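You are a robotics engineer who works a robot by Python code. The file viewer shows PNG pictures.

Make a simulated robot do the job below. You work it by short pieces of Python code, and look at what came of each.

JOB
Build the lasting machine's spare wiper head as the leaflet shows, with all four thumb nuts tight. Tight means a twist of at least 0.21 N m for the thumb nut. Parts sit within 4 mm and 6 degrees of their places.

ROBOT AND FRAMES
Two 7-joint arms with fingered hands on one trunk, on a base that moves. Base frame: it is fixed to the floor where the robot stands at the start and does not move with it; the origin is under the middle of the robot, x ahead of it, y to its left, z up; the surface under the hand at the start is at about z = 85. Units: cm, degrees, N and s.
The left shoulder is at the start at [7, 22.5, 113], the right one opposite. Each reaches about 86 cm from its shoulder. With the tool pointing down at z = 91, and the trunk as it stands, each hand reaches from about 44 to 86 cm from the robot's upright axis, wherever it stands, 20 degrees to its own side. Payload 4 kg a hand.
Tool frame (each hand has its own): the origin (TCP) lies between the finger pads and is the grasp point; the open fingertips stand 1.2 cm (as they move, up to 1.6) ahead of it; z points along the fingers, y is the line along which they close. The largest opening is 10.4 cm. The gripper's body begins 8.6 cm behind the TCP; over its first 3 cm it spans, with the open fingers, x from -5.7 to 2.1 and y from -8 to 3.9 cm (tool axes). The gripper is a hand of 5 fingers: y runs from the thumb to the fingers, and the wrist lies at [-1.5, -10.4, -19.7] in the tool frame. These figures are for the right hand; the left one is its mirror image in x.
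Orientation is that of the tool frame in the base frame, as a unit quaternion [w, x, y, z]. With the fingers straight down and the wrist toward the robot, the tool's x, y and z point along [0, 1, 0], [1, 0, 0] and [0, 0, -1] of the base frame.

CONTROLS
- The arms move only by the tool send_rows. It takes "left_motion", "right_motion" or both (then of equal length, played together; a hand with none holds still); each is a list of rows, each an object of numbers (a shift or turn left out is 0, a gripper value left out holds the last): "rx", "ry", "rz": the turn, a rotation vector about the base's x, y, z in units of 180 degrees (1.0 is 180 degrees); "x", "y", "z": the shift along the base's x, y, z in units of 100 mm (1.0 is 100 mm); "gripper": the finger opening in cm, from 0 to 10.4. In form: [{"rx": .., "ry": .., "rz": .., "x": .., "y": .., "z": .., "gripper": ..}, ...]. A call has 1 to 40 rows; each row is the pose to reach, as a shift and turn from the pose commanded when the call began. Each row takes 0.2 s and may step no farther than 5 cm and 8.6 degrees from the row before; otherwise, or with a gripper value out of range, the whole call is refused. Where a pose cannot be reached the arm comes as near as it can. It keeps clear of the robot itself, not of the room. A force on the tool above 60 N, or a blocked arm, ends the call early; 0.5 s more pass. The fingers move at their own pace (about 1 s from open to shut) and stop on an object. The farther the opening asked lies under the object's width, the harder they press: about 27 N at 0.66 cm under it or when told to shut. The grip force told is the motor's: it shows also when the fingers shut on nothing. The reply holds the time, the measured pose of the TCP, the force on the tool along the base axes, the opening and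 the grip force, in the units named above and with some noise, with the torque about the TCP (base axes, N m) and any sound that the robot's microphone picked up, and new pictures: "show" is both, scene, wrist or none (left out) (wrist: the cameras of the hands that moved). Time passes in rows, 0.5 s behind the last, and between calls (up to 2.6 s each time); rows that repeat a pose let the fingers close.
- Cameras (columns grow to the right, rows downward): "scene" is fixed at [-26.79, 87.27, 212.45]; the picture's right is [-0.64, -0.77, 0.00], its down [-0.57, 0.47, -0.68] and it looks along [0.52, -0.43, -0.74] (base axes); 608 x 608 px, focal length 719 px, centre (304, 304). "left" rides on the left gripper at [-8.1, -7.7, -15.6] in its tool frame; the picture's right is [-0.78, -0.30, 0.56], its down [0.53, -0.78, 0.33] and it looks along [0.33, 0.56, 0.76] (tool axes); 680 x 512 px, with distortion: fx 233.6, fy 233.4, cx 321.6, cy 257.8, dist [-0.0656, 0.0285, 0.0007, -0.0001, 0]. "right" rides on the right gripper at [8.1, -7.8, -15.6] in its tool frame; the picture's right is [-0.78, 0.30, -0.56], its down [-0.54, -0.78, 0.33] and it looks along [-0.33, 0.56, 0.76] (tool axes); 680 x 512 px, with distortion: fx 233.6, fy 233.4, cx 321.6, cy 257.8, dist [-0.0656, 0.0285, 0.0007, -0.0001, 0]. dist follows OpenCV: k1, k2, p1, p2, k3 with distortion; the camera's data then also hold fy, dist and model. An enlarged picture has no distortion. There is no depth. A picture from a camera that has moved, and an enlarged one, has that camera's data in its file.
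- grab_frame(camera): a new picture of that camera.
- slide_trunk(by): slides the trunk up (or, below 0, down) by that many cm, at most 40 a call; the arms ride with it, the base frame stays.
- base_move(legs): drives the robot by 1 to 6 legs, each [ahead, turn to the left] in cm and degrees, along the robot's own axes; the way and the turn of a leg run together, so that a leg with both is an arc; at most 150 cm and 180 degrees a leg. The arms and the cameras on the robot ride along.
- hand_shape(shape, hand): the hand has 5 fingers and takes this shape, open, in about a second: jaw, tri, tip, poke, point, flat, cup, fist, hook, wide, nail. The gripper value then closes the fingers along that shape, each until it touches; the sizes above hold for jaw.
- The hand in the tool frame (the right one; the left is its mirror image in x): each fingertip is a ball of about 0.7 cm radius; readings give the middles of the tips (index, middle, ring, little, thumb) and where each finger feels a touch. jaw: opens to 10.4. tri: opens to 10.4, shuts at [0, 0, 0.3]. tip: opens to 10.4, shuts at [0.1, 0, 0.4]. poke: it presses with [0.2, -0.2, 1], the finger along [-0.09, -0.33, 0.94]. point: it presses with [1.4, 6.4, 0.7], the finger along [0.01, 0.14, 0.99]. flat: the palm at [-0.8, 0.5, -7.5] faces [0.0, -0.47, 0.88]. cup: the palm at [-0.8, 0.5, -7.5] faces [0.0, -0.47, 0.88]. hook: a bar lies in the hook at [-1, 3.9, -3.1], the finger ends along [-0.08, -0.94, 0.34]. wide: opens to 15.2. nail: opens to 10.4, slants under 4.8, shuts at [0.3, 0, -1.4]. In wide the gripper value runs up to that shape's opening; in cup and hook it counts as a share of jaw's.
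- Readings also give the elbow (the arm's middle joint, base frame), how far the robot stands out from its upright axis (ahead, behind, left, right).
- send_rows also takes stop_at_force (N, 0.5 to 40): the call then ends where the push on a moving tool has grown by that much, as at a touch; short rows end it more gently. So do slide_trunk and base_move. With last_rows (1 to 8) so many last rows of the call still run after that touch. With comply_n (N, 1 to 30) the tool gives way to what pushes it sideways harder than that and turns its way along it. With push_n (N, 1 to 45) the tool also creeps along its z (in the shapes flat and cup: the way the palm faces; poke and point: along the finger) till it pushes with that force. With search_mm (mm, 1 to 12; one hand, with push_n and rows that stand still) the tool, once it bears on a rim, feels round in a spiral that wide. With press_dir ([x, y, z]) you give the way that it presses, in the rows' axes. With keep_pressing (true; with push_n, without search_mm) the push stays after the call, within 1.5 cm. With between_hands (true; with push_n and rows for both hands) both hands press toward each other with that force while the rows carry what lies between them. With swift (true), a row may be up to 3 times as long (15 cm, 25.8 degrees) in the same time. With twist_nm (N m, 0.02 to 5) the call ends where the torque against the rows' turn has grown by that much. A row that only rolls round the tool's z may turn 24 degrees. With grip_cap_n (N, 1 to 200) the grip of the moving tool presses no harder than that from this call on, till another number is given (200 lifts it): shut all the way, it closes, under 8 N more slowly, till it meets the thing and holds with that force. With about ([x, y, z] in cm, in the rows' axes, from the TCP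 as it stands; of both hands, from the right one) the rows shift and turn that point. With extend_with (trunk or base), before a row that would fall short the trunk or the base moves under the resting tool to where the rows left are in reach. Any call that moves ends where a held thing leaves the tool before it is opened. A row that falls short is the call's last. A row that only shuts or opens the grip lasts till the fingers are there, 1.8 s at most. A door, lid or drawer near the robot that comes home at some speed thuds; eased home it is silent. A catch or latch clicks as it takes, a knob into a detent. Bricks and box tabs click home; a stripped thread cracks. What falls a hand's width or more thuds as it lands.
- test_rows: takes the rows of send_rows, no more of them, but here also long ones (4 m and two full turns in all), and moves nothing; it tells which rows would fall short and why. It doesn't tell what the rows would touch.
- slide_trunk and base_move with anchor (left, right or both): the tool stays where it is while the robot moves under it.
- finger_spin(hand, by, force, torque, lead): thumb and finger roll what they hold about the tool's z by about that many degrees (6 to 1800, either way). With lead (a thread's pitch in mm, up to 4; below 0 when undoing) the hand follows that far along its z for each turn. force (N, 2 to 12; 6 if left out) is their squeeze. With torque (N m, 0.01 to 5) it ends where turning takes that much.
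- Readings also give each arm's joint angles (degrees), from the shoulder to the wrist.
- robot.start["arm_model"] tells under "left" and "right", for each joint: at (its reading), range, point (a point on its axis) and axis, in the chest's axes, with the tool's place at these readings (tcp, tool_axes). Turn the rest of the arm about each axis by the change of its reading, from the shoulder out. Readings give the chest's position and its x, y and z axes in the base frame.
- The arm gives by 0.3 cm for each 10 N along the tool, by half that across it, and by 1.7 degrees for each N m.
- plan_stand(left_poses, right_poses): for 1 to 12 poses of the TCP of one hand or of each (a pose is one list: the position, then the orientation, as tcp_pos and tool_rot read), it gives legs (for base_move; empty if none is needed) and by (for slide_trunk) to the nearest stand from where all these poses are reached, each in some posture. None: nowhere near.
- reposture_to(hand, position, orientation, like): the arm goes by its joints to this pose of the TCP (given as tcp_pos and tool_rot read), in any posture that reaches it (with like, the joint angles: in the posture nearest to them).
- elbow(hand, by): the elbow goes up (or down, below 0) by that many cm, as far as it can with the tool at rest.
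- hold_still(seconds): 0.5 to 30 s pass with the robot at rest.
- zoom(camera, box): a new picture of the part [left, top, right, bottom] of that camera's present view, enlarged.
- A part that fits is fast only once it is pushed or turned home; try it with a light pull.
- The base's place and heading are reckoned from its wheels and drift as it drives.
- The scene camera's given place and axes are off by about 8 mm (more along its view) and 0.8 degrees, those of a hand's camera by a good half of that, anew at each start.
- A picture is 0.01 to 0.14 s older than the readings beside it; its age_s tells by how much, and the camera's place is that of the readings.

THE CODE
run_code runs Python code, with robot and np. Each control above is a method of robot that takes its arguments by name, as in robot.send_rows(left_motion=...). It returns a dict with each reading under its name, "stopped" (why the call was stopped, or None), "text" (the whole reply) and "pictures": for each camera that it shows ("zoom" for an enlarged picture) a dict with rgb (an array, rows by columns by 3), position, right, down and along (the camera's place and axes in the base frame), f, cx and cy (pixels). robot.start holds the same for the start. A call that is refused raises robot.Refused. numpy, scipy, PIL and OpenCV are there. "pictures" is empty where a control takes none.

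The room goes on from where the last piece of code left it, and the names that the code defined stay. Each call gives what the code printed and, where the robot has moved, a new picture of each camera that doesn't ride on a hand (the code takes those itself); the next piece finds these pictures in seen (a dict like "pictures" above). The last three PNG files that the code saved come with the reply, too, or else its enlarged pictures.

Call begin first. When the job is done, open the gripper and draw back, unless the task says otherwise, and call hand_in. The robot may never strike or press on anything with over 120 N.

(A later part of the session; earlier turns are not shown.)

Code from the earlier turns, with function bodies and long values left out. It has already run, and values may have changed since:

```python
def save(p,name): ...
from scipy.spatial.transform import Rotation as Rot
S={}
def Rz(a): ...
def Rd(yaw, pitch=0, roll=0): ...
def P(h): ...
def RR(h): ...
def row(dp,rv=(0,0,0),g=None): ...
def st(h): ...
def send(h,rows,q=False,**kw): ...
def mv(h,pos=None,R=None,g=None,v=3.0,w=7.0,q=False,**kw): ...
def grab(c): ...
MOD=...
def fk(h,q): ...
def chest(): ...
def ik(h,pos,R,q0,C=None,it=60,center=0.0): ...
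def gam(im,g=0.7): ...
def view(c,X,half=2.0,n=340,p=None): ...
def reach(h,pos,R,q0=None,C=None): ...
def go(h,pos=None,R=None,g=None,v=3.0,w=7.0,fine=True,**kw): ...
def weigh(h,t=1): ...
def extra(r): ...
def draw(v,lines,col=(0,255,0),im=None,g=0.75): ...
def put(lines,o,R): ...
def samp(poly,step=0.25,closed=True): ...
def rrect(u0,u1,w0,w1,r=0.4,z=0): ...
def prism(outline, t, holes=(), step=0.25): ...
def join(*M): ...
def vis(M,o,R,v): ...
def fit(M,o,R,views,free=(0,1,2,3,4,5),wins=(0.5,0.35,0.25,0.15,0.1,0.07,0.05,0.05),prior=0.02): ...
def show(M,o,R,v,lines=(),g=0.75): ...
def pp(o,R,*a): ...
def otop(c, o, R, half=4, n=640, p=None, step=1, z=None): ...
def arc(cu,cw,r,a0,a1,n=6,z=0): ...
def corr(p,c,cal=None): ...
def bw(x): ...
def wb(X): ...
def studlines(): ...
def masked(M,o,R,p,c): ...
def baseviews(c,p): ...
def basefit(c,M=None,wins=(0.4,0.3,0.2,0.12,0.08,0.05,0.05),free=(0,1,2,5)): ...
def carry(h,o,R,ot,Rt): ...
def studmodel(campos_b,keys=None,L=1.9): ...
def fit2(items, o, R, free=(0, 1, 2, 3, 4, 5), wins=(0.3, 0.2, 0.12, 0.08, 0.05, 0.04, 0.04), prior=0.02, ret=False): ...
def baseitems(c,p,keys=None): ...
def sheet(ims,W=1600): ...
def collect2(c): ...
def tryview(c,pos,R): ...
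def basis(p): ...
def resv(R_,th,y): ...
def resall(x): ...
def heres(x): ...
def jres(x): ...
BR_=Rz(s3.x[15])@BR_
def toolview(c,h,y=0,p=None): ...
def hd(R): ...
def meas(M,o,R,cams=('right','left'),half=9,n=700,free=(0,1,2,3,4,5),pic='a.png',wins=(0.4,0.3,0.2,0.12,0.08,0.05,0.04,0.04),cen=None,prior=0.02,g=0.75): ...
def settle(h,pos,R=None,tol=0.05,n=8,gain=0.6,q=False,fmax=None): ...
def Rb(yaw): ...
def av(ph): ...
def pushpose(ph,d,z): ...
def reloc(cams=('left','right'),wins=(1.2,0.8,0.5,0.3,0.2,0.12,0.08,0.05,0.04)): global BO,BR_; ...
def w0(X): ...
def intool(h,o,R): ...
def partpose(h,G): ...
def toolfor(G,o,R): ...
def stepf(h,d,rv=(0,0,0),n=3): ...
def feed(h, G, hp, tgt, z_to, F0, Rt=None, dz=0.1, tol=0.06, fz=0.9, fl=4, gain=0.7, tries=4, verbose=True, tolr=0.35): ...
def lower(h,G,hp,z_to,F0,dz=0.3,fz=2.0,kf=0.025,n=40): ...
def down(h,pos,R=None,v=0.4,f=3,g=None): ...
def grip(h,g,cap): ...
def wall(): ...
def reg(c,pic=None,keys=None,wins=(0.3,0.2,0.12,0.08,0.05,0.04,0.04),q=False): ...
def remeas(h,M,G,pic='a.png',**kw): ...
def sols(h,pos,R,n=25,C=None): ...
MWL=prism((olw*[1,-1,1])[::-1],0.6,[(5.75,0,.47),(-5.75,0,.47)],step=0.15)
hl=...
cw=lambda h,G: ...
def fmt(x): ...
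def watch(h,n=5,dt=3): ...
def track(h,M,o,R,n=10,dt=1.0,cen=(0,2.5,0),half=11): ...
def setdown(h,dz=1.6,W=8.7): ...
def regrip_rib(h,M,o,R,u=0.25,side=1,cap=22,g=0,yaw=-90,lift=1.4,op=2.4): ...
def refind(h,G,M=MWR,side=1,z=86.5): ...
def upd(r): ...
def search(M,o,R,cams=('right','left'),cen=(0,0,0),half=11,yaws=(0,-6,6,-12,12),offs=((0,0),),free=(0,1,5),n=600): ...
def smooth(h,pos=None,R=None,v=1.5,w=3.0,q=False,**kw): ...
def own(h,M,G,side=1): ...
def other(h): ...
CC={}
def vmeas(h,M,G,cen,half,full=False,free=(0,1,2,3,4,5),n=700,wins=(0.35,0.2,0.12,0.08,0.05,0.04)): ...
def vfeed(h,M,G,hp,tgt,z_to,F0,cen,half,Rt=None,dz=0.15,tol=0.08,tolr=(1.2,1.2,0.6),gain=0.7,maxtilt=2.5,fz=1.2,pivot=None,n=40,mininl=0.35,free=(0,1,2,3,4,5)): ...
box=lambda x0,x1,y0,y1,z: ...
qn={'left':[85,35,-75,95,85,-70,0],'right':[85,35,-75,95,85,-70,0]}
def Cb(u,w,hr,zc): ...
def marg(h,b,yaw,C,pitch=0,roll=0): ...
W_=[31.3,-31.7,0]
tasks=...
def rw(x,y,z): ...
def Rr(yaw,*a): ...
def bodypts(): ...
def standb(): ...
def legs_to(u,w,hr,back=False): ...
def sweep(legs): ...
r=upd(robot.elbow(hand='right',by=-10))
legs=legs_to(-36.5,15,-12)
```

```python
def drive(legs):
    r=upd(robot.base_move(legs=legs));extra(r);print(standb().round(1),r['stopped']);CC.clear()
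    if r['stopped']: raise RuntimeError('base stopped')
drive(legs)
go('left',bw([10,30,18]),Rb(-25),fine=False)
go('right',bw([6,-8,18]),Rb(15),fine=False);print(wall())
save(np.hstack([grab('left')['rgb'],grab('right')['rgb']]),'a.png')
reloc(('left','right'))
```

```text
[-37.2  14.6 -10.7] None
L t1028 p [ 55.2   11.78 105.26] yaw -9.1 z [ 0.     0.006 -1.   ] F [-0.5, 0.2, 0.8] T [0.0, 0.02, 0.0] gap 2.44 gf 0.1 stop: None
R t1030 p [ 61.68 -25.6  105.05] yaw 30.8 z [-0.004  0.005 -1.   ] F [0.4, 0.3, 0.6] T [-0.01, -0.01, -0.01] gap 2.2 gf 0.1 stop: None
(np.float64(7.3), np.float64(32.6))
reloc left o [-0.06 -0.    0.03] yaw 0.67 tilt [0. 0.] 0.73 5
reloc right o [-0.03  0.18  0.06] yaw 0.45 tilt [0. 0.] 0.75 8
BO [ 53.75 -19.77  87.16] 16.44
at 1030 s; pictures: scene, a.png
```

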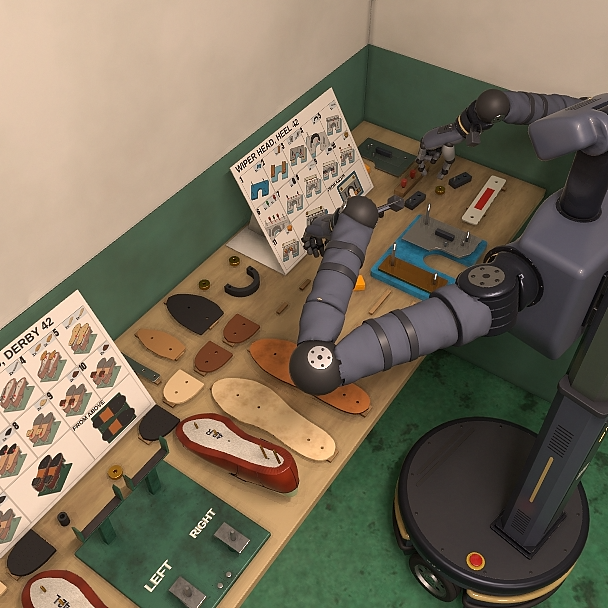

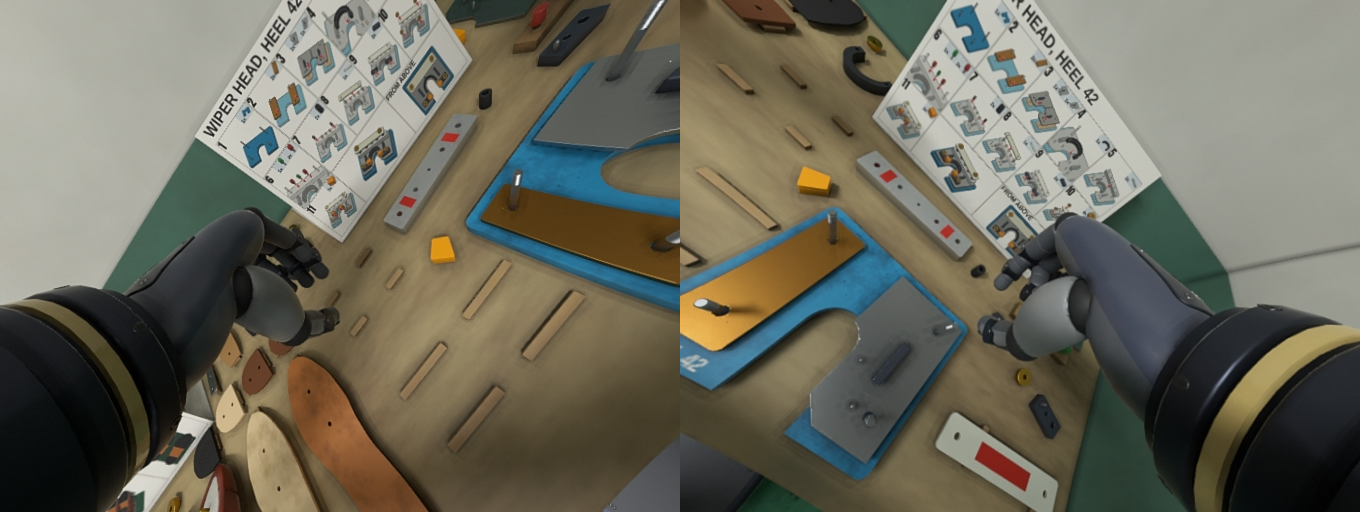

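```python
def simpath(h,way,q=None,n=8):
    q=np.array(S[h+'_joint angles']) if q is None else q;p0,R0_=P(h),RR(h);c,Rc=chest();out=[]
    for pos,R in way:
        pos=p0 if pos is None else np.array(pos,float);R=R0_ if R is None else R
        rv=Rot.from_matrix(R@R0_.T).as_rotvec();wm=99;em=0;mm=99;zm=200
        for i in range(1,n+1):
            q,e,m,el=ik(h,p0+(pos-p0)*i/n,Rot.from_rotvec(rv*i/n).as_matrix()@R0_,q,it=25)
            t,Rr_,pts,_=fk(h,q);wm=min(wm,min(wb(Rc@x+c)[1]+44.3 for x in(pts[3],pts[5])));em=max(em,e);mm=min(mm,m);zm=min(zm,el[2])
        out.append((round(wm,1),round(em,2),round(mm),round(zm),q.round(0)));p0,R0_=pos,R
    return out
_mv=mv
def guard(h,pos,R):
    if h=='right' and standb()[1]<28:
        s=simpath(h,[(pos,R)])[0]
        if s[0]<min(9,wall()[0]-0.6): print('WALL',s);raise RuntimeError('wall')
_go=go
def go(h,pos=None,R=None,*a,**k): guard(h,pos,R);return _go(h,pos,R,*a,**k)
_smooth=smooth
def smooth(h,pos=None,R=None,*a,**k): guard(h,pos,R);return _smooth(h,pos,R,*a,**k)
print(S['right_joint angles'],wb(S['right_elbow']).round(0))
way=[(bw([18,-14,18]),Rb(0)),(bw([24,-24,16]),Rb(-45,0,10)),(bw([31,-31.7,10]),Rb(-90,0,25)),(bw([31,-31.7,0]),Rb(-90,0,25))]
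for s in simpath('right',way): print(s)
print(reach('right',*way[-1]))
```

```text
[75.2, 52.6, -59.5, 128.5, 67.9, -84.2, 45.3] [-19. -37.  27.]
Traceback (most recent call last):
  File "code102", line 22, in <module>
    way=[(bw([18,-14,18]),Rb(0)),(bw([24,-24,16]),Rb(-45,0,10)),(bw([31,-31.7,10]),Rb(-90,0,25)),(bw([31,-31.7,0]),Rb(-90,0,25))]
                                                  ~~^^^^^^^^^^
TypeError: Rb() takes 1 positional argument but 3 were given
at 1030 s; pictures: none, as the robot has not moved
```

```python
def Rb(yaw,pitch=0,roll=0): return Rd(hd(BR_)+yaw,pitch,roll)
way=[(bw([18,-14,18]),Rb(0)),(bw([24,-24,16]),Rb(-45,0,10)),(bw([31,-31.7,10]),Rb(-90,0,25)),(bw([31,-31.7,0]),Rb(-90,0,25))]
for s in simpath('right',way): print(s)
print(reach('right',*way[-1]))
q=simpath('right',way)[-1][-1];c,Rc=chest();print([wb(Rc@x+c).round(0) for x in fk('right',q)[2]])
```

```text
(np.float64(7.5), np.float64(0.0), 18, 114, array([ 78.,  44., -62., 103.,  61., -83.,  41.]))
(np.float64(9.8), np.float64(0.0), 27, 113, array([ 76.,  41., -62.,  87.,  45., -88.,  74.]))
(np.float64(11.3), np.float64(0.0), 27, 111, array([ 73.,  28., -63.,  61.,  25., -87., 112.]))
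(np.float64(16.6), np.float64(0.0), 29, 106, array([ 65.,  26., -65.,  54.,  22., -77., 117.]))
err 0.00 margin 36 q [ 60.  22. -50.  54.  10. -79. 111.] elbow [ 52. -46. 104.]
[array([-33.,  -1.,  31.]), array([-34.,  -8.,  31.]), array([-27., -14.,  27.]), array([ -9., -26.,  19.]), array([  1., -26.,  18.]), array([ 21., -21.,  17.]), array([ 23., -25.,  13.])]
at 1030 s; pictures: none, as the robot has not moved
```

```python
send('right',[row([0,0,0],g=2.4)],q=True)
for pos,R in way[:3]:
    go('right',pos,R,fine=False,v=2.5,w=6);print(wall(),S['right_joint angles'])
pr=grab('right');save(pr,'b.png')
oL=bw([31.0,-33.6,-1.35]);RL=BR_@Rz(180)
oL,RL,vs=search(MWL,oL,RL,cams=('right',),cen=(0,-2.3,0),yaws=(0,),free=(0,1,2,5),n=760)
hl2=[L*[1,-1,1] for L in hl]
save(show(MWL,oL,RL,vs[0],put(hl2,oL,RL),g=.55),'a.png')
```

```text
R t1032 p [ 75.19 -28.31 105.26] yaw 16.7 z [ 0.006 -0.005 -1.   ] F [0.2, -0.2, 0.7] T [0.0, 0.0, -0.02] gap 2.2 gf 0.0 stop: None
(np.float64(10.0), np.float64(28.8)) [78.9, 44.7, -63.1, 102.9, 60.9, -82.6, 41.0]
R t1034 p [ 83.47 -36.01 103.21] yaw -28.6 z [ 0.075  0.155 -0.985] F [-0.1, 0.5, 0.3] T [0.02, -0.03, 0.02] gap 2.2 gf 0.1 stop: None
(np.float64(11.2), np.float64(24.3)) [77.1, 41.6, -62.9, 87.4, 46.2, -88.4, 74.1]
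R t1036 p [ 92.49 -41.45  97.  ] yaw -73.6 z [ 0.409  0.115 -0.905] F [0.6, -0.3, -1.1] T [0.0, 0.0, -0.01] gap 2.2 gf 0.0 stop: None
(np.float64(16.7), np.float64(23.3)) [73.2, 28.6, -63.3, 61.0, 25.3, -86.9, 112.5]
o [ 31.29 -34.11  -1.41] yaw 179.21 tilt [0. 0.] 0.7648401826484018
at 1036 s; pictures: scene, b.png, a.png
```

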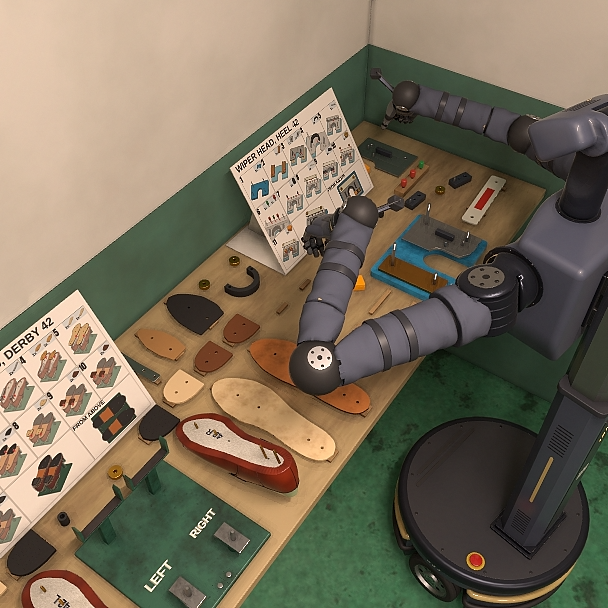

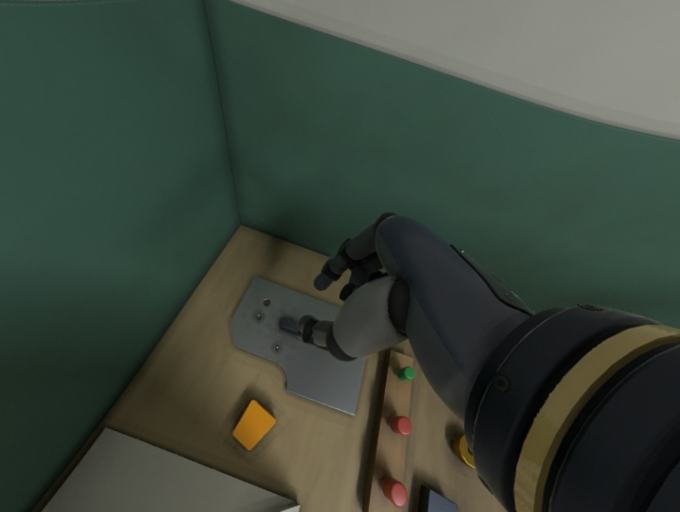

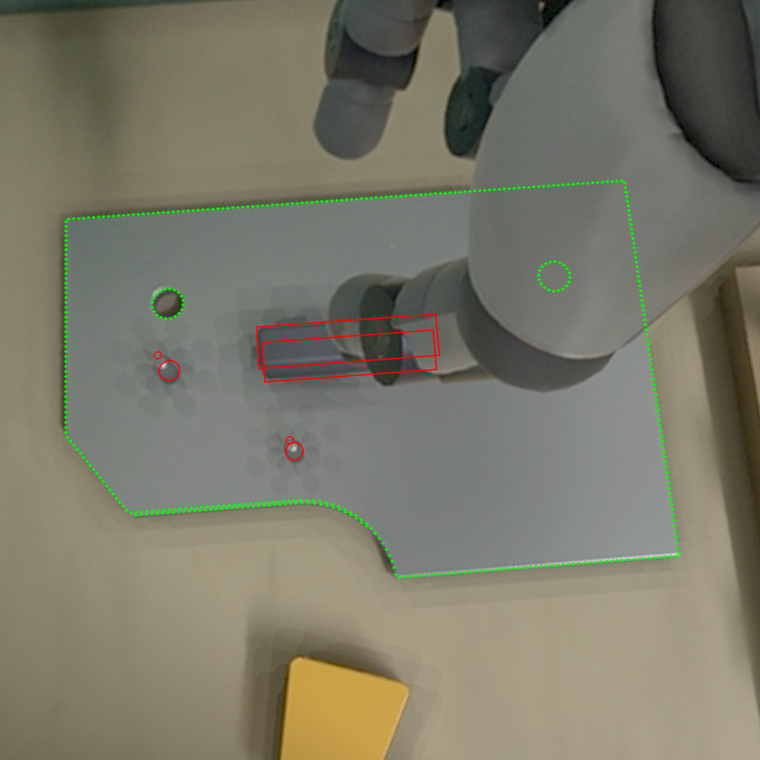

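```python
PIN=np.array([0.05,0,0.33])
def track1(h,M,G,side,n=5,dt=3,half=10):
    for i in range(n):
        r=upd(robot.hold_still(seconds=dt))
        o,R=partpose(h,G);v=view(h,o+R@[0,2.3*side,0],half,760)
        o,R,inl=fit2([(M,v)],o,R,wins=(0.5,0.3,0.2,.1,.06,.05));G=intool(h,o,R)
        t=np.mean([x for x in r.get(h+'_touch') or [[0,0,0]] if x is not None],0)
        print('t%.0f'%S['time_s'],'Fz %.1f'%r[h+'_mean force'][2],'gap',r[h+'_finger_gap'],'gf',r[h+'_gripper_force'],'pinch in part',(G[1].T@(PIN-G[0])).round(2),'ypr',Rot.from_matrix(BR_.T@R).as_euler('ZYX',degrees=True).round(1),round(inl,2),fmt(r.get(h+'_touch')))
        if r[h+'_gripper_force']<2: break
    save(show(M,o,R,v,g=.6),'a.png');return G
Rg=Rd(hd(RL)+90,0,20)
gp=oL+RL@[0.25,-2.05,0]-Rg@PIN
go('right',gp+[0,0,4],Rg,fine=False,v=1.5)
oL,RL,vs=search(MWL,oL,RL,cams=('right',),cen=(0,-2.3,0),yaws=(0,),free=(0,1,2,5),n=760)
Rg=Rd(hd(RL)+90,0,20);gp=oL+RL@[0.25,-2.05,0]-Rg@PIN
down('right',gp+[0,0,2.0],Rg)
settle('right',gp+[0,0,1.35],Rg,tol=.07,n=6,gain=.8)
for i in range(10):
    f=stepf('right',[0,0,-.12])
    if f[2]>1: break
print((RL.T@(P('right')-gp)).round(2),f,fmt(S.get('right_touch')))
grip('right',0,22)
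z0=P('right')[2];send('right',[row([0,0,0.2*i]) for i in range(1,8)],q=True)
G=track1('right',MWL,intool('right',oL+[0,0,P('right')[2]-z0-.15],RL),-1,5,3)
```

```text
R t1038 p [ 92.37 -41.62  90.08] yaw -74.2 z [ 0.325  0.093 -0.941] F [0.0, 0.1, -0.2] T [-0.03, 0.05, 0.01] gap 2.2 gf 0.0 stop: None
o [ 31.32 -34.12  -1.26] yaw 179.14 tilt [0. 0.] 0.7114093959731543
R t1039 p [ 92.55 -41.75  88.27] yaw -74.4 z [ 0.325  0.092 -0.941] F [0.0, -1.0, -0.1] T [0.02, 0.0, -0.02] gap 2.2 gf 0.0 stop: None
settled 5 [ 0.12 -0.09 -0.07] | R t1043 p [ 92.63 -41.86  87.47] yaw -74.2 z [ 0.322  0.092 -0.942] F [0.0, 0.7, 0.3] T [0.01, -0.03, 0.0] gap 2.2 gf 0.0 stop: None
[-0.04  0.05  0.74] [-0.07 -0.31  1.46] (-0.47 2.15 1.18) - - - (-0.49 -2.17 1.19)
mean F [0.25, -1.55, 2.1] T [-0.06, -0.02, -0.03] gap 0.25 touch [[0.06, 0.64, 0.45], None, None, None, [0.02, -0.57, 0.23]]
[ 92.68 -41.8   86.86] gf 21.9
t1055 Fz -8.7 gap 0.21 gf 21.4 pinch in part [ 0.14 -1.85  0.97] ypr [178.1   1.5  -0.9] 0.68 (0.09 0.55 0.48) - - - (0.13 -0.76 0.29)
t1058 Fz -8.6 gap 0.21 gf 21.7 pinch in part [ 0.14 -1.85  0.97] ypr [178.2   1.4  -0.9] 0.68 (0.10 0.52 0.53) - - - (0.13 -0.67 0.30)
t1061 Fz -8.5 gap 0.21 gf 22.2 pinch in part [ 0.1  -1.86  0.98] ypr [-178.8    1.4   -0.5] 0.71 (0.07 0.62 0.41) - - - (0.05 -0.57 0.31)
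t1064 Fz -8.7 gap 0.21 gf 22.3 pinch in part [ 0.1  -1.86  0.99] ypr [-178.8    1.4   -0.5] 0.7 (0.11 0.57 0.40) - - - (0.00 -0.67 0.32)
t1067 Fz -8.7 gap 0.22 gf 22.3 pinch in part [ 0.15 -1.87  0.98] ypr [-178.1    1.7   -0.4] 0.72 (0.11 0.56 0.48) - - - (-0.01 -0.60 0.20)
at 1067 s; pictures: scene, a.png
```

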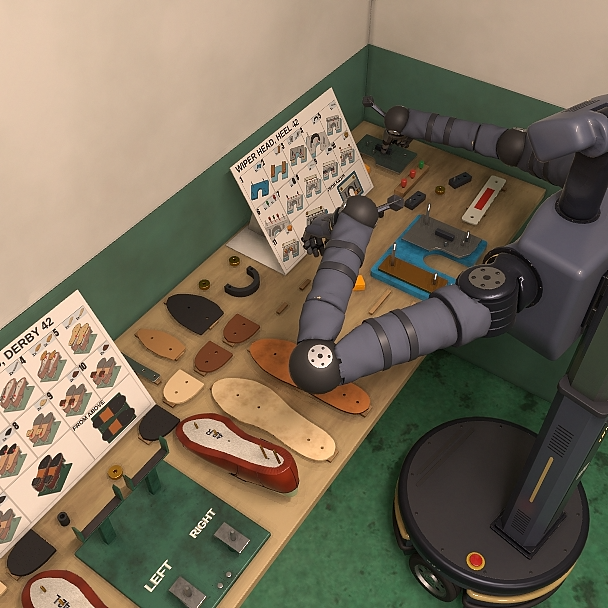

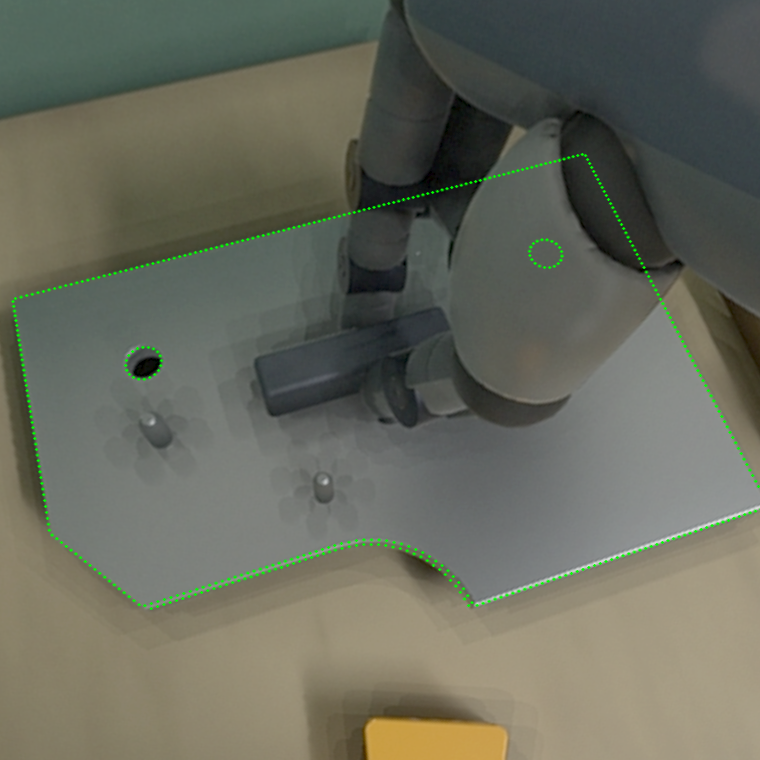

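```python
import inspect
names="upd st Rd Rb Rr rw Rz Rv hd row send mv rel go smooth down settle stepf grip weigh watch setdown fmt grab zoom view otop px tri proj draw show gam save sheet prism rrect circ arc join fit2 meas search reg reloc remeas intool partpose toolfor track track1 own regrip_rib feed vfeed lower studlines ik reach sols marg Cb simpath standb legs_to sweep drive bodypts wall bw wb w0".split()
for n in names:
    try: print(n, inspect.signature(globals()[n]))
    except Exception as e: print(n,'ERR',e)
print(S.keys())
st()
```

```text
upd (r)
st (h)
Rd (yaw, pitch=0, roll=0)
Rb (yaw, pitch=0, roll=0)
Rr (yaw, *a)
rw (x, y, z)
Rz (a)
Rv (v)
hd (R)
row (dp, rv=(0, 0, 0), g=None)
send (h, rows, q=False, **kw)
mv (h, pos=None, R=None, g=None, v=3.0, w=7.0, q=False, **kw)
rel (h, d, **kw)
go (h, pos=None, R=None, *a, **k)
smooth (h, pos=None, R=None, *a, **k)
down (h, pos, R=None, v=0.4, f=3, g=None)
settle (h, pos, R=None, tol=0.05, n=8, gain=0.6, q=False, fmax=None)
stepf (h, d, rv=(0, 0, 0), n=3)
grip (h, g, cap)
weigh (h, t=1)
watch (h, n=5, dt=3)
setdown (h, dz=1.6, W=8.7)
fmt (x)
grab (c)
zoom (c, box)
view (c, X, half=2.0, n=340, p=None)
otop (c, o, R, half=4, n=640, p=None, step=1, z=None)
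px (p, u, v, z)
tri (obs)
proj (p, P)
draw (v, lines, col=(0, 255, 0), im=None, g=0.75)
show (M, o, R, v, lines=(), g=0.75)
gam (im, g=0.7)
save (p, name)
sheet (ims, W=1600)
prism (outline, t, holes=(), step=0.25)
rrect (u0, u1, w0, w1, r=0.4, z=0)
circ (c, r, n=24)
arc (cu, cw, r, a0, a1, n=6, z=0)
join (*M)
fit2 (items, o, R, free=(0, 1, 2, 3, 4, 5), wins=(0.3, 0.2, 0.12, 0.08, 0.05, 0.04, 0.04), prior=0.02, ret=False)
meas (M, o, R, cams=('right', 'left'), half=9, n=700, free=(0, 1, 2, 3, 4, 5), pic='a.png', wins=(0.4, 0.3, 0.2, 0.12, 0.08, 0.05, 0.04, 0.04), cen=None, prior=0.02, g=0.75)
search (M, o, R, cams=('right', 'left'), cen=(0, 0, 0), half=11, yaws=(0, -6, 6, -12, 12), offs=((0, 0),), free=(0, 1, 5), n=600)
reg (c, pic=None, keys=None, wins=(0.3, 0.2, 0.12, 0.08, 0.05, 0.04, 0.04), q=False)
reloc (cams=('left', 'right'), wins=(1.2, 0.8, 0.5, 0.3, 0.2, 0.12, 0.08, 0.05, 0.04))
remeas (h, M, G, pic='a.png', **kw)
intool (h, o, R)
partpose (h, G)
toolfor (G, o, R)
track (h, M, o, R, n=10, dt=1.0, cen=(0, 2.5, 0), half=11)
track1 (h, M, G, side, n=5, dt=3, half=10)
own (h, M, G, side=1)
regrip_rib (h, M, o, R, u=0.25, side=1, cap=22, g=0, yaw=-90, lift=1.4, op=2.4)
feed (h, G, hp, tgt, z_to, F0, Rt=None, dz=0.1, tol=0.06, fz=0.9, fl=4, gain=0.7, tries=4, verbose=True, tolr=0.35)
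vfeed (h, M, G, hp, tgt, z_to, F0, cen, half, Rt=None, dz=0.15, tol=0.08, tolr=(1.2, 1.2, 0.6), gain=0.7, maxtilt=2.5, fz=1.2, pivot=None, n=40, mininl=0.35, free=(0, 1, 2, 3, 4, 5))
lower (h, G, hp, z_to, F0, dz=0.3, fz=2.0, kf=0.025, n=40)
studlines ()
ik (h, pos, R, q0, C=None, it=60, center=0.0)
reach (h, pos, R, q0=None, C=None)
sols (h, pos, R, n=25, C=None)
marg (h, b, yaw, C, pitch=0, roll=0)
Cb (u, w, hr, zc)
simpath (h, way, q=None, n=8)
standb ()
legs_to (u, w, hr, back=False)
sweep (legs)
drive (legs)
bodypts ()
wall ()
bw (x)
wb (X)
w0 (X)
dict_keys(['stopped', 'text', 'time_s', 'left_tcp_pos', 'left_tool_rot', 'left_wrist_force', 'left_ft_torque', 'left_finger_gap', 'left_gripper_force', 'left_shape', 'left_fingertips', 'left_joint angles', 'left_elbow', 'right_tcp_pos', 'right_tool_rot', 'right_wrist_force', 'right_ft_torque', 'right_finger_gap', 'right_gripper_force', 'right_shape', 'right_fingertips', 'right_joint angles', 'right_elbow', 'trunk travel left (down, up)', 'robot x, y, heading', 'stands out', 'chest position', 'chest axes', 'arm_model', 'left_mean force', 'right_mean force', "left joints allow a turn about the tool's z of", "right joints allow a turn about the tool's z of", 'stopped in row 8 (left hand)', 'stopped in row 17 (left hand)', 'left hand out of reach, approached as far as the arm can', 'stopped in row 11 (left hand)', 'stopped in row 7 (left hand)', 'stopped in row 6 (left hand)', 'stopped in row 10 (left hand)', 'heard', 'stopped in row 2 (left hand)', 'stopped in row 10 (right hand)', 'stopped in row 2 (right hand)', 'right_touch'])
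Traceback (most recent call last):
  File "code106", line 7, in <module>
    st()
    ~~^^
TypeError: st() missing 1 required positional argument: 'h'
at 1067 s; pictures: none, as the robot has not moved
```

```python
st('right'); st('left')
print(standb(), wall())
ps=grab('scene'); pr=grab('right'); pl=grab('left')
save(ps,'s.png'); save(pr,'r.png'); save(pl,'l.png')
o,R=partpose('right',G); print(wb(o), hd(R), hd(BR_))
```

```text
R t1067 p [ 92.6  -41.65  88.19] yaw -74.2 z [ 0.319  0.092 -0.943] F [0.6, 0.2, -8.0] T [-0.02, 0.04, -0.04] gap 0.22 gf 22.3 stop: None
L t1067 p [ 55.37  11.66 105.13] yaw -9.2 z [ 0.     0.006 -1.   ] F [0.2, 0.6, 0.0] T [-0.02, -0.04, 0.03] gap 2.44 gf 0.1 stop: None
[-36.97272024  14.84073496 -11.33629962] (np.float64(19.2), np.float64(23.0))
[ 31.46541909 -33.8329153   -0.25407157] -161.70755417342545 16.43629961669172
at 1067 s; pictures: s.png, r.png, l.png
```

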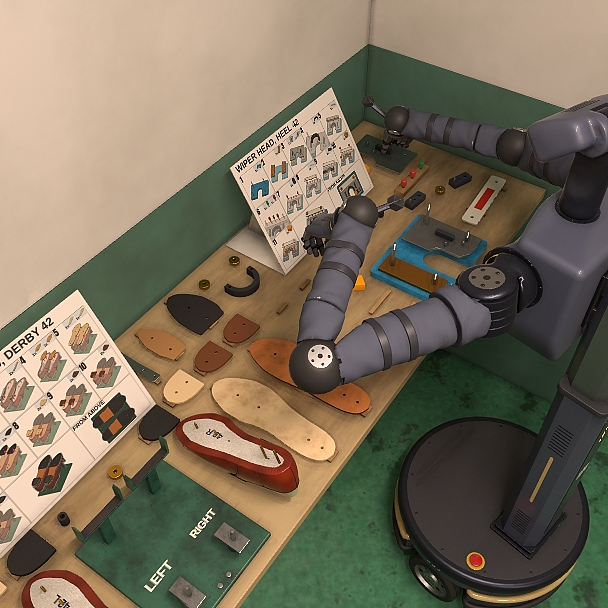

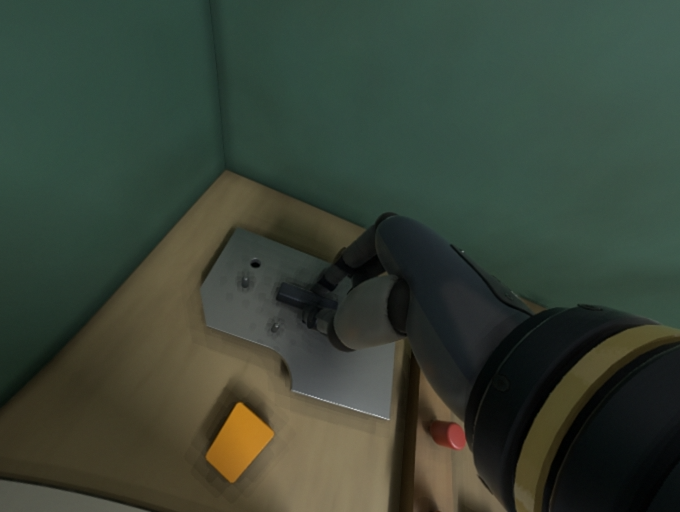

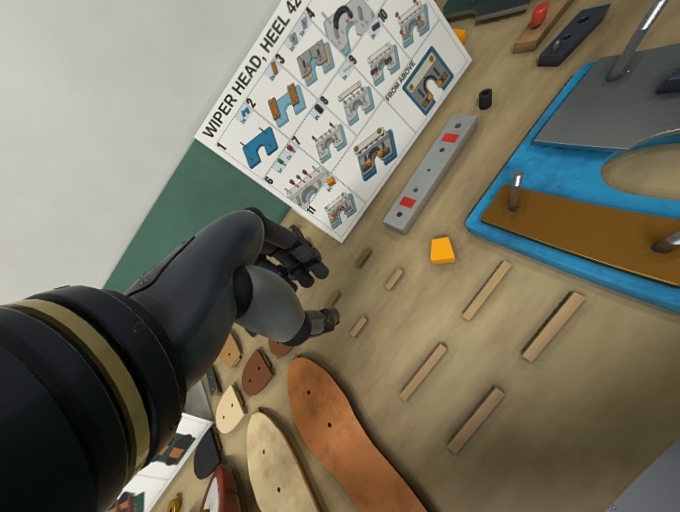

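```python
o,R=partpose('right',G); print(G[0].round(2)); print((BR_.T@R).round(3))
pts=np.array(MWL[0]) if not isinstance(MWL,dict) else None
print(type(MWL), [np.shape(m) for m in MWL])
print(pts.min(0).round(1), pts.max(0).round(1))
def tf(b,yaw): return toolfor(G,bw(b),Rz(hd(BR_)+yaw))
cg=np.array([.25,-2.19,0])
def tcg(b,yaw):
    Rp=Rz(hd(BR_)+yaw); return toolfor(G,bw(b)-Rp@cg,Rp)
print(wb(o+R@cg))
way=[tcg([31.2,-31.6,11],182),tcg([14,-27,12],182),tcg([8,-18,12.5],230),tcg([3,-5,12.5],290),tcg([0,8,12.5],340),tcg([-.5,20.5,12.5],360),tcg([-.5,20.5,0],360)]
for r,w_ in zip(simpath('right',way),way): print(wb(w_[0]).round(1),r)
print(S['right_joint angles']); print(MOD['right'][5])
```

```text
[-0.03  1.85  1.34]
[[-0.999  0.033 -0.029]
 [-0.032 -0.999 -0.008]
 [-0.029 -0.007  1.   ]]
<class 'tuple'> [(750, 3), (750, 3), (750, 3)]
[-8.8 -8.5 -0.6] [8.2 2.9 0. ]
[ 31.14428533 -31.65222455  -0.2462619 ]
[ 31.2 -31.9  12.3] (np.float64(18.3), np.float64(0.0), 23, 108, array([ 79.,  24., -64.,  52.,  29., -92., 104.]))
[ 14.  -27.3  13.3] (np.float64(8.6), np.float64(0.0), 0, 110, array([  71.,   48.,  -64.,  106.,   39., -115.,  125.]))
[  8.2 -18.2  13.8] (np.float64(4.7), np.float64(0.0), 2, 111, array([ 68.,  63., -62., 130.,  49., -89.,  97.]))
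[ 3.3 -4.9 13.8] (np.float64(4.4), np.float64(0.0), 11, 112, array([ 68.,  61., -62., 131.,  76., -64.,  46.]))
[ 0.2  8.3 13.8] (np.float64(5.8), np.float64(0.0), 15, 110, array([ 72.,  34., -66., 116.,  98., -70.,   4.]))
[-0.5 20.8 13.8] (np.float64(15.2), np.float64(0.0), 30, 110, array([ 75.,   9., -71.,  99., 100., -74.,  -7.]))
[-0.5 20.8  1.3] (np.float64(25.9), np.float64(0.0), 33, 104, array([ 64.,  11., -79.,  95.,  92., -66., -16.]))
[69.4, 23.4, -66.0, 48.9, 25.2, -80.7, 111.8]
[[ -66.  170.]
 [ -23.  147.]
 [-147.  147.]
 [   2.  144.]
 [-164.  164.]
 [-115.  115.]
 [-172.  172.]]
at 1067 s; pictures: none, as the robot has not moved
```

```python
for way in ([tcg([31.2,-31.6,11],182),tcg([26,-27,12],195),tcg([22,-19,12.5],240),tcg([19,-7,12.5],285),tcg([12,8,12.5],330),tcg([-.5,20.5,12.5],360),tcg([-.5,20.5,0],360)],
            [tcg([31.2,-31.6,11],182),tcg([26,-27,12],195),tcg([21,-15,12.5],225),tcg([18,2,12.5],265),tcg([12,15,12.5],310),tcg([-.5,20.5,12.5],360),tcg([-.5,20.5,0],360)],
            [tcg([31.2,-31.6,11],182),tcg([26,-27,12],195),tcg([21,-15,12.5],225),tcg([18,2,12.5],265),tcg([12,20,12.5],310),tcg([-.5,33,12.5],360),tcg([-.5,33,0],360)]):
    for r,w_ in zip(simpath('right',way),way): print(wb(w_[0]).round(1),r)
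    print()
C=chest()
for b in ([-.5,20.5,0],[-.5,33,0],[-.5,20.5,10],[0,6.7,2],[0,6.7,11]):
    print(b,[marg('left',b,-90,C,0,r) for r in (0,10,20)])
```

```text
[ 31.2 -31.9  12.3] (np.float64(18.3), np.float64(0.0), 23, 108, array([ 79.,  24., -64.,  52.,  29., -92., 104.]))
[ 26.  -27.3  13.3] (np.float64(13.3), np.float64(0.0), 18, 111, array([ 74.,  35., -63.,  80.,  33., -97., 103.]))
[ 22.2 -19.2  13.8] (np.float64(9.0), np.float64(0.0), 20, 111, array([ 70.,  47., -60.,  98.,  50., -77.,  72.]))
[19.3 -7.  13.8] (np.float64(9.0), np.float64(0.0), 40, 110, array([ 70.,  41., -60.,  97.,  74., -67.,  32.]))
[12.2  8.2 13.8] (np.float64(11.5), np.float64(0.0), 41, 109, array([ 72.,  24., -62.,  93.,  93., -74.,  -1.]))
[-0.5 20.8 13.8] (np.float64(19.1), np.float64(0.0), 31, 108, array([ 72.,   8., -67.,  99.,  97., -78.,  -6.]))
[-0.5 20.8  1.3] (np.float64(26.5), np.float64(0.0), 31, 102, array([ 60.,  10., -75.,  95.,  89., -70., -16.]))

[ 31.2 -31.9  12.3] (np.float64(18.3), np.float64(0.0), 23, 108, array([ 79.,  24., -64.,  52.,  29., -92., 104.]))
[ 26.  -27.3  13.3] (np.float64(13.3), np.float64(0.0), 18, 111, array([ 74.,  35., -63.,  80.,  33., -97., 103.]))
[ 21.2 -15.3  13.8] (np.float64(11.5), np.float64(0.0), 18, 110, array([ 71.,  40., -62., 103.,  40., -92.,  93.]))
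[18.3  1.9 13.8] (np.float64(11.8), np.float64(0.0), 24, 109, array([ 72.,  30., -65., 107.,  50., -80.,  71.]))
[12.3 15.2 13.8] (np.float64(16.0), np.float64(0.0), 37, 109, array([ 73.,  18., -67., 100.,  72., -69.,  33.]))
[-0.5 20.8 13.8] (np.float64(21.6), np.float64(0.0), 31, 108, array([ 72.,   8., -67.,  99.,  97., -78.,  -6.]))
[-0.5 20.8  1.3] (np.float64(26.5), np.float64(0.0), 31, 102, array([ 60.,  10., -75.,  95.,  89., -70., -16.]))

[ 31.2 -31.9  12.3] (np.float64(18.3), np.float64(0.0), 23, 108, array([ 79.,  24., -64.,  52.,  29., -92., 104.]))
[ 26.  -27.3  13.3] (np.float64(13.3), np.float64(0.0), 18, 111, array([ 74.,  35., -63.,  80.,  33., -97., 103.]))
[ 21.2 -15.3  13.8] (np.float64(11.5), np.float64(0.0), 18, 110, array([ 71.,  40., -62., 103.,  40., -92.,  93.]))
[18.3  1.9 13.8] (np.float64(11.8), np.float64(0.0), 24, 109, array([ 72.,  30., -65., 107.,  50., -80.,  71.]))
[12.3 20.2 13.8] (np.float64(16.4), np.float64(0.0), 34, 109, array([ 74.,  11., -69.,  97.,  69., -69.,  37.]))
[-0.5 33.3 13.8] (np.float64(26.4), np.float64(0.0), 11, 109, array([ 74., -12., -71.,  82.,  92., -74.,  -4.]))
[-0.5 33.3  1.3] (np.float64(37.9), np.float64(0.0), 11, 103, array([ 62., -10., -80.,  78.,  85., -66., -13.]))

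[-0.5, 20.5, 0] [' 10 ', '  4 ', '  - ']
[-0.5, 33, 0] [' 11 ', '  5 ', '  0 ']
[-0.5, 20.5, 10] ['  6 ', '  - ', '  - ']
[0, 6.7, 2] [' 20 ', ' 15 ', ' 10 ']
[0, 6.7, 11] [' 17 ', ' 12 ', '  7 ']
at 1067 s; pictures: none, as the robot has not moved
```

```python
print(reach('left',bw([8,47,20]),Rb(-25)))
```

```text
err 0.00 margin 15 q [ 76. 108. -60. 129.  97. -64.  11.] elbow [  9.  38. 121.]
at 1067 s; pictures: none, as the robot has not moved
```

```python
go('left',bw([10,47,20]),Rb(-25),fine=False)
G=own('right',MWL,G,-1)
smooth('right',P('right')+[0,0,5],v=0.8)
weigh('right'); G=track1('right',MWL,G,-1,n=1,dt=1)
```

```text
L t1069 p [ 49.85  28.26 107.16] yaw -8.8 z [-0.005 -0.004 -1.   ] F [0.1, -0.1, 0.8] T [-0.03, -0.01, 0.0] gap 2.44 gf 0.0 stop: None
own: rib top [ 0.13 -0.25 -0.15] 0.67
R t1072 p [ 92.54 -41.7   93.2 ] yaw -74.2 z [ 0.319  0.092 -0.943] F [0.0, 0.0, -8.7] T [-0.02, 0.02, -0.01] gap 0.22 gf 22.1 stop: None
mean F [0.07, -0.17, -8.59] T [-0.02, 0.0, -0.01] gap 0.22 touch [[0.13, 0.67, 0.56], None, None, None, [-0.07, -0.64, 0.24]]
t1074 Fz -8.9 gap 0.22 gf 22.1 pinch in part [ 0.32 -1.87  1.01] ypr [179.8   1.8  -1.2] 0.68 (0.05 0.59 0.46) - - - (0.07 -0.69 0.33)
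at 1074 s; pictures: scene, a.png
```

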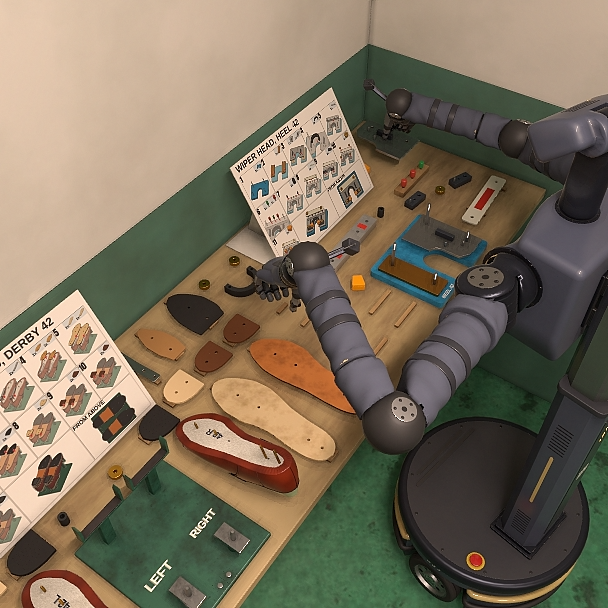

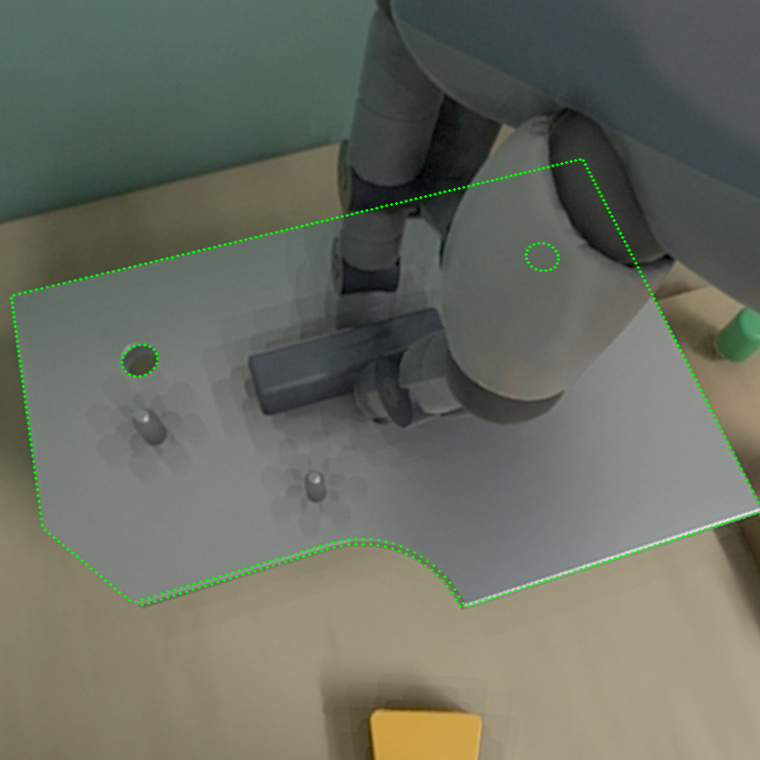

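```python
def carry(h,way,M,side,v=1.0,w=2.5):
    global G
    for b,y in way:
        smooth(h,*tcg(b,y),v=v,w=w,q=True)
        print(b,y,'wall',wall()[0],S[h+'_joint angles']);G=track1(h,M,G,side,n=1,dt=.5)
        if S[h+'_gripper_force']<10: raise RuntimeError('lost')
carry('right',[([31,-31.6,10.5],182),([25,-27,11.5],195)],MWL,-1)
```

```text
[31, -31.6, 10.5] 182 wall 17.6 [77.2, 25.6, -63.0, 55.1, 27.0, -91.1, 104.1]
t1076 Fz -8.6 gap 0.22 gf 22.2 pinch in part [ 0.17 -1.83  0.94] ypr [-178.2    0.9    0.2] 0.67 (0.16 0.58 0.49) - - - (0.00 -0.67 0.28)
[25, -27, 11.5] 195 wall 12.6 [73.0, 37.2, -62.4, 82.9, 32.8, -97.2, 102.1]
t1079 Fz -8.6 gap 0.22 gf 21.9 pinch in part [ 0.21 -1.93  0.99] ypr [-164.7    0.4   -0.2] 0.67 (0.12 0.55 0.50) - - - (-0.11 -0.53 0.29)
at 1079 s; pictures: scene, a.png
```

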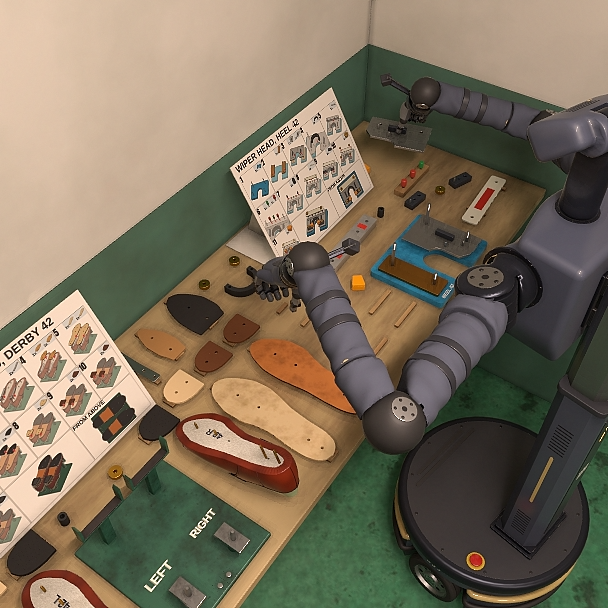

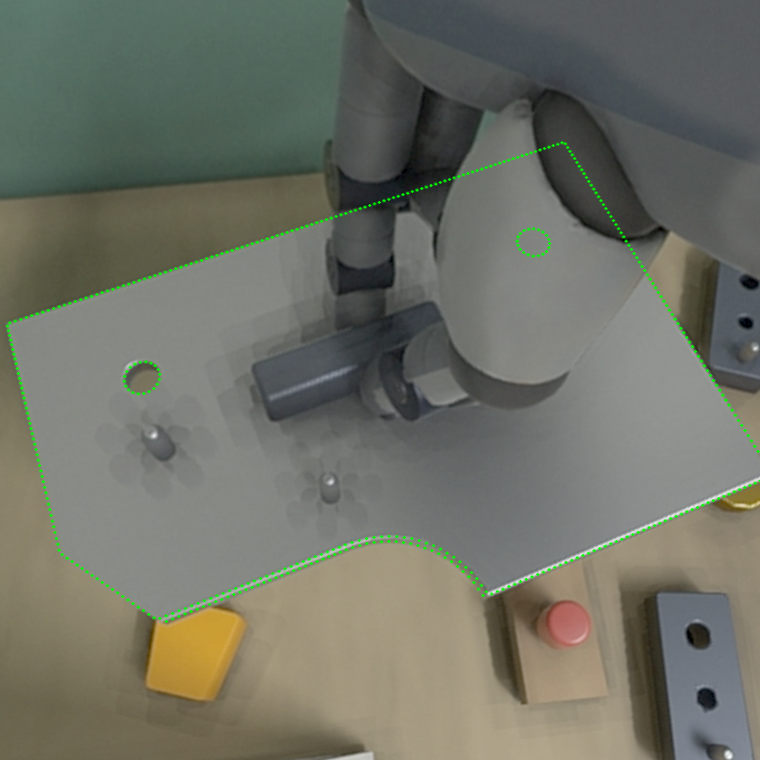

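```python
carry('right',[([19.5,-15,12],225),([17.5,2,12],265),([11,15,12],310)],MWL,-1)
```

```text
[19.5, -15, 12] 225 wall 11.0 [69.6, 41.8, -62.4, 107.0, 39.8, -92.6, 92.9]
t1084 Fz -9.0 gap 0.22 gf 21.8 pinch in part [ 0.31 -1.9   1.04] ypr [-134.8    1.1   -0.1] 0.67 (0.16 0.61 0.45) - - - (0.02 -0.63 0.33)
[17.5, 2, 12] 265 wall 15.8 [71.2, 30.6, -65.7, 108.0, 49.2, -79.8, 70.1]
t1091 Fz -8.6 gap 0.22 gf 22.0 pinch in part [ 0.24 -1.82  0.93] ypr [-94.5   0.8   0.6] 0.7 (-0.02 0.54 0.55) - - - (-0.04 -0.61 0.29)
[11, 15, 12] 310 wall 21.4 [72.6, 18.9, -68.1, 103.0, 69.8, -69.2, 33.8]
t1097 Fz -8.6 gap 0.22 gf 22.2 pinch in part [ 0.03 -2.05  1.07] ypr [-49.5   1.5   0.3] 0.64 (0.04 0.58 0.52) - - - (-0.04 -0.57 0.28)
at 1097 s; pictures: scene, a.png
```

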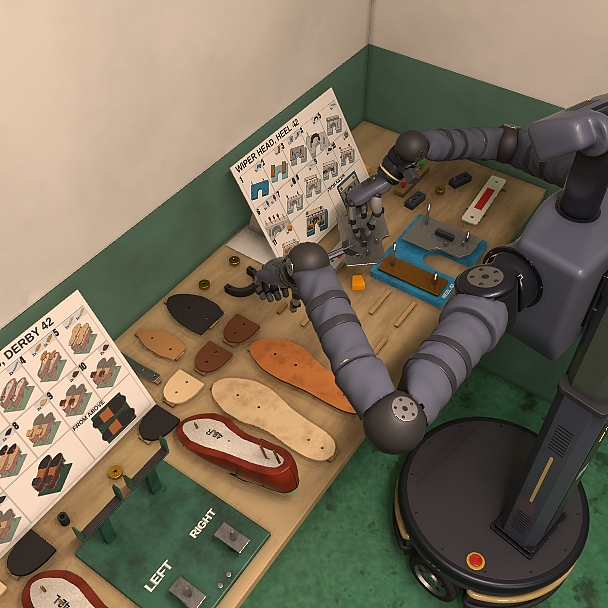

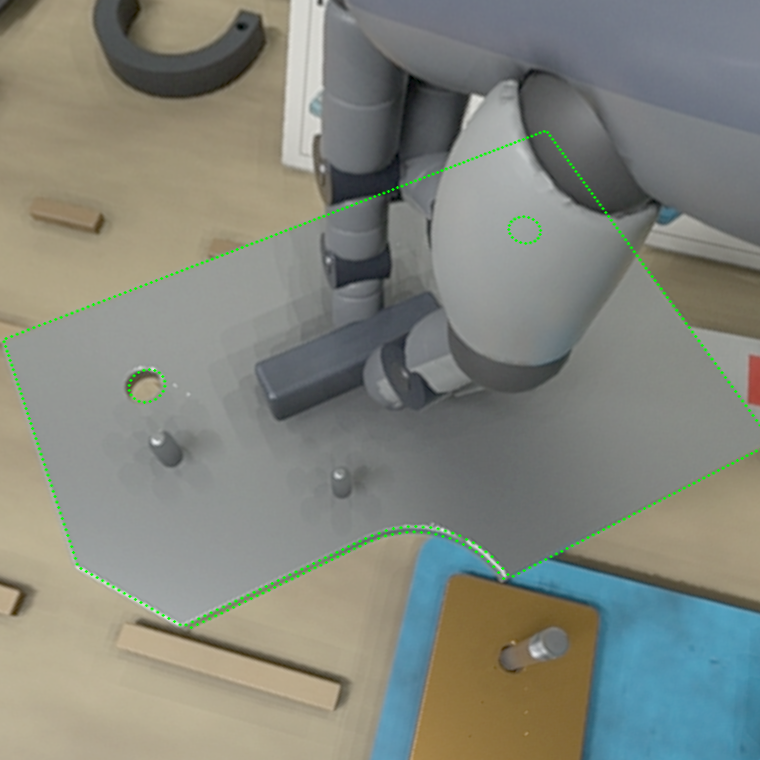

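```python
carry('right',[([-.7,21,11.5],360),([-.7,21,2],360)],MWL,-1)
reg('left');reg('right')
o,R=partpose('right',G)
save(np.hstack([gam(otop(c,bw([0,21,-1.4]),BR_,half=13,n=780,step=2)) if isinstance(otop(c,bw([0,21,-1.4]),BR_,half=13,n=100),np.ndarray) else otop(c,bw([0,21,-1.4]),BR_,half=13,n=780,step=2) for c in ('right','left')]),'b.png')
```

```text
[-0.7, 21, 11.5] 360 wall 27.0 [71.3, 8.5, -69.1, 102.0, 93.0, -75.8, -6.5]
t1104 Fz -8.8 gap 0.22 gf 22.2 pinch in part [ 0.16 -1.79  1.05] ypr [-0.3  0.1 -0.2] 0.62 (0.11 0.60 0.42) - - - (0.06 -0.64 0.31)
[-0.7, 21, 2] 360 wall 26.6 [63.1, 10.0, -75.5, 99.5, 86.6, -69.4, -13.6]
t1107 Fz -8.9 gap 0.22 gf 22.3 pinch in part [ 0.16 -1.75  1.07] ypr [ 0.1 -0.4 -0.1] 0.54 (0.05 0.60 0.54) - - - (0.10 -0.69 0.31)
reg left o [ 0.54 -1.49 -1.78] yaw 0.81 tilt [0. 0.] 0.24
reg right o [ 0.   -0.17  0.01] yaw -0.09 tilt [0. 0.] 0.8
at 1107 s; pictures: scene, a.png, b.png
```

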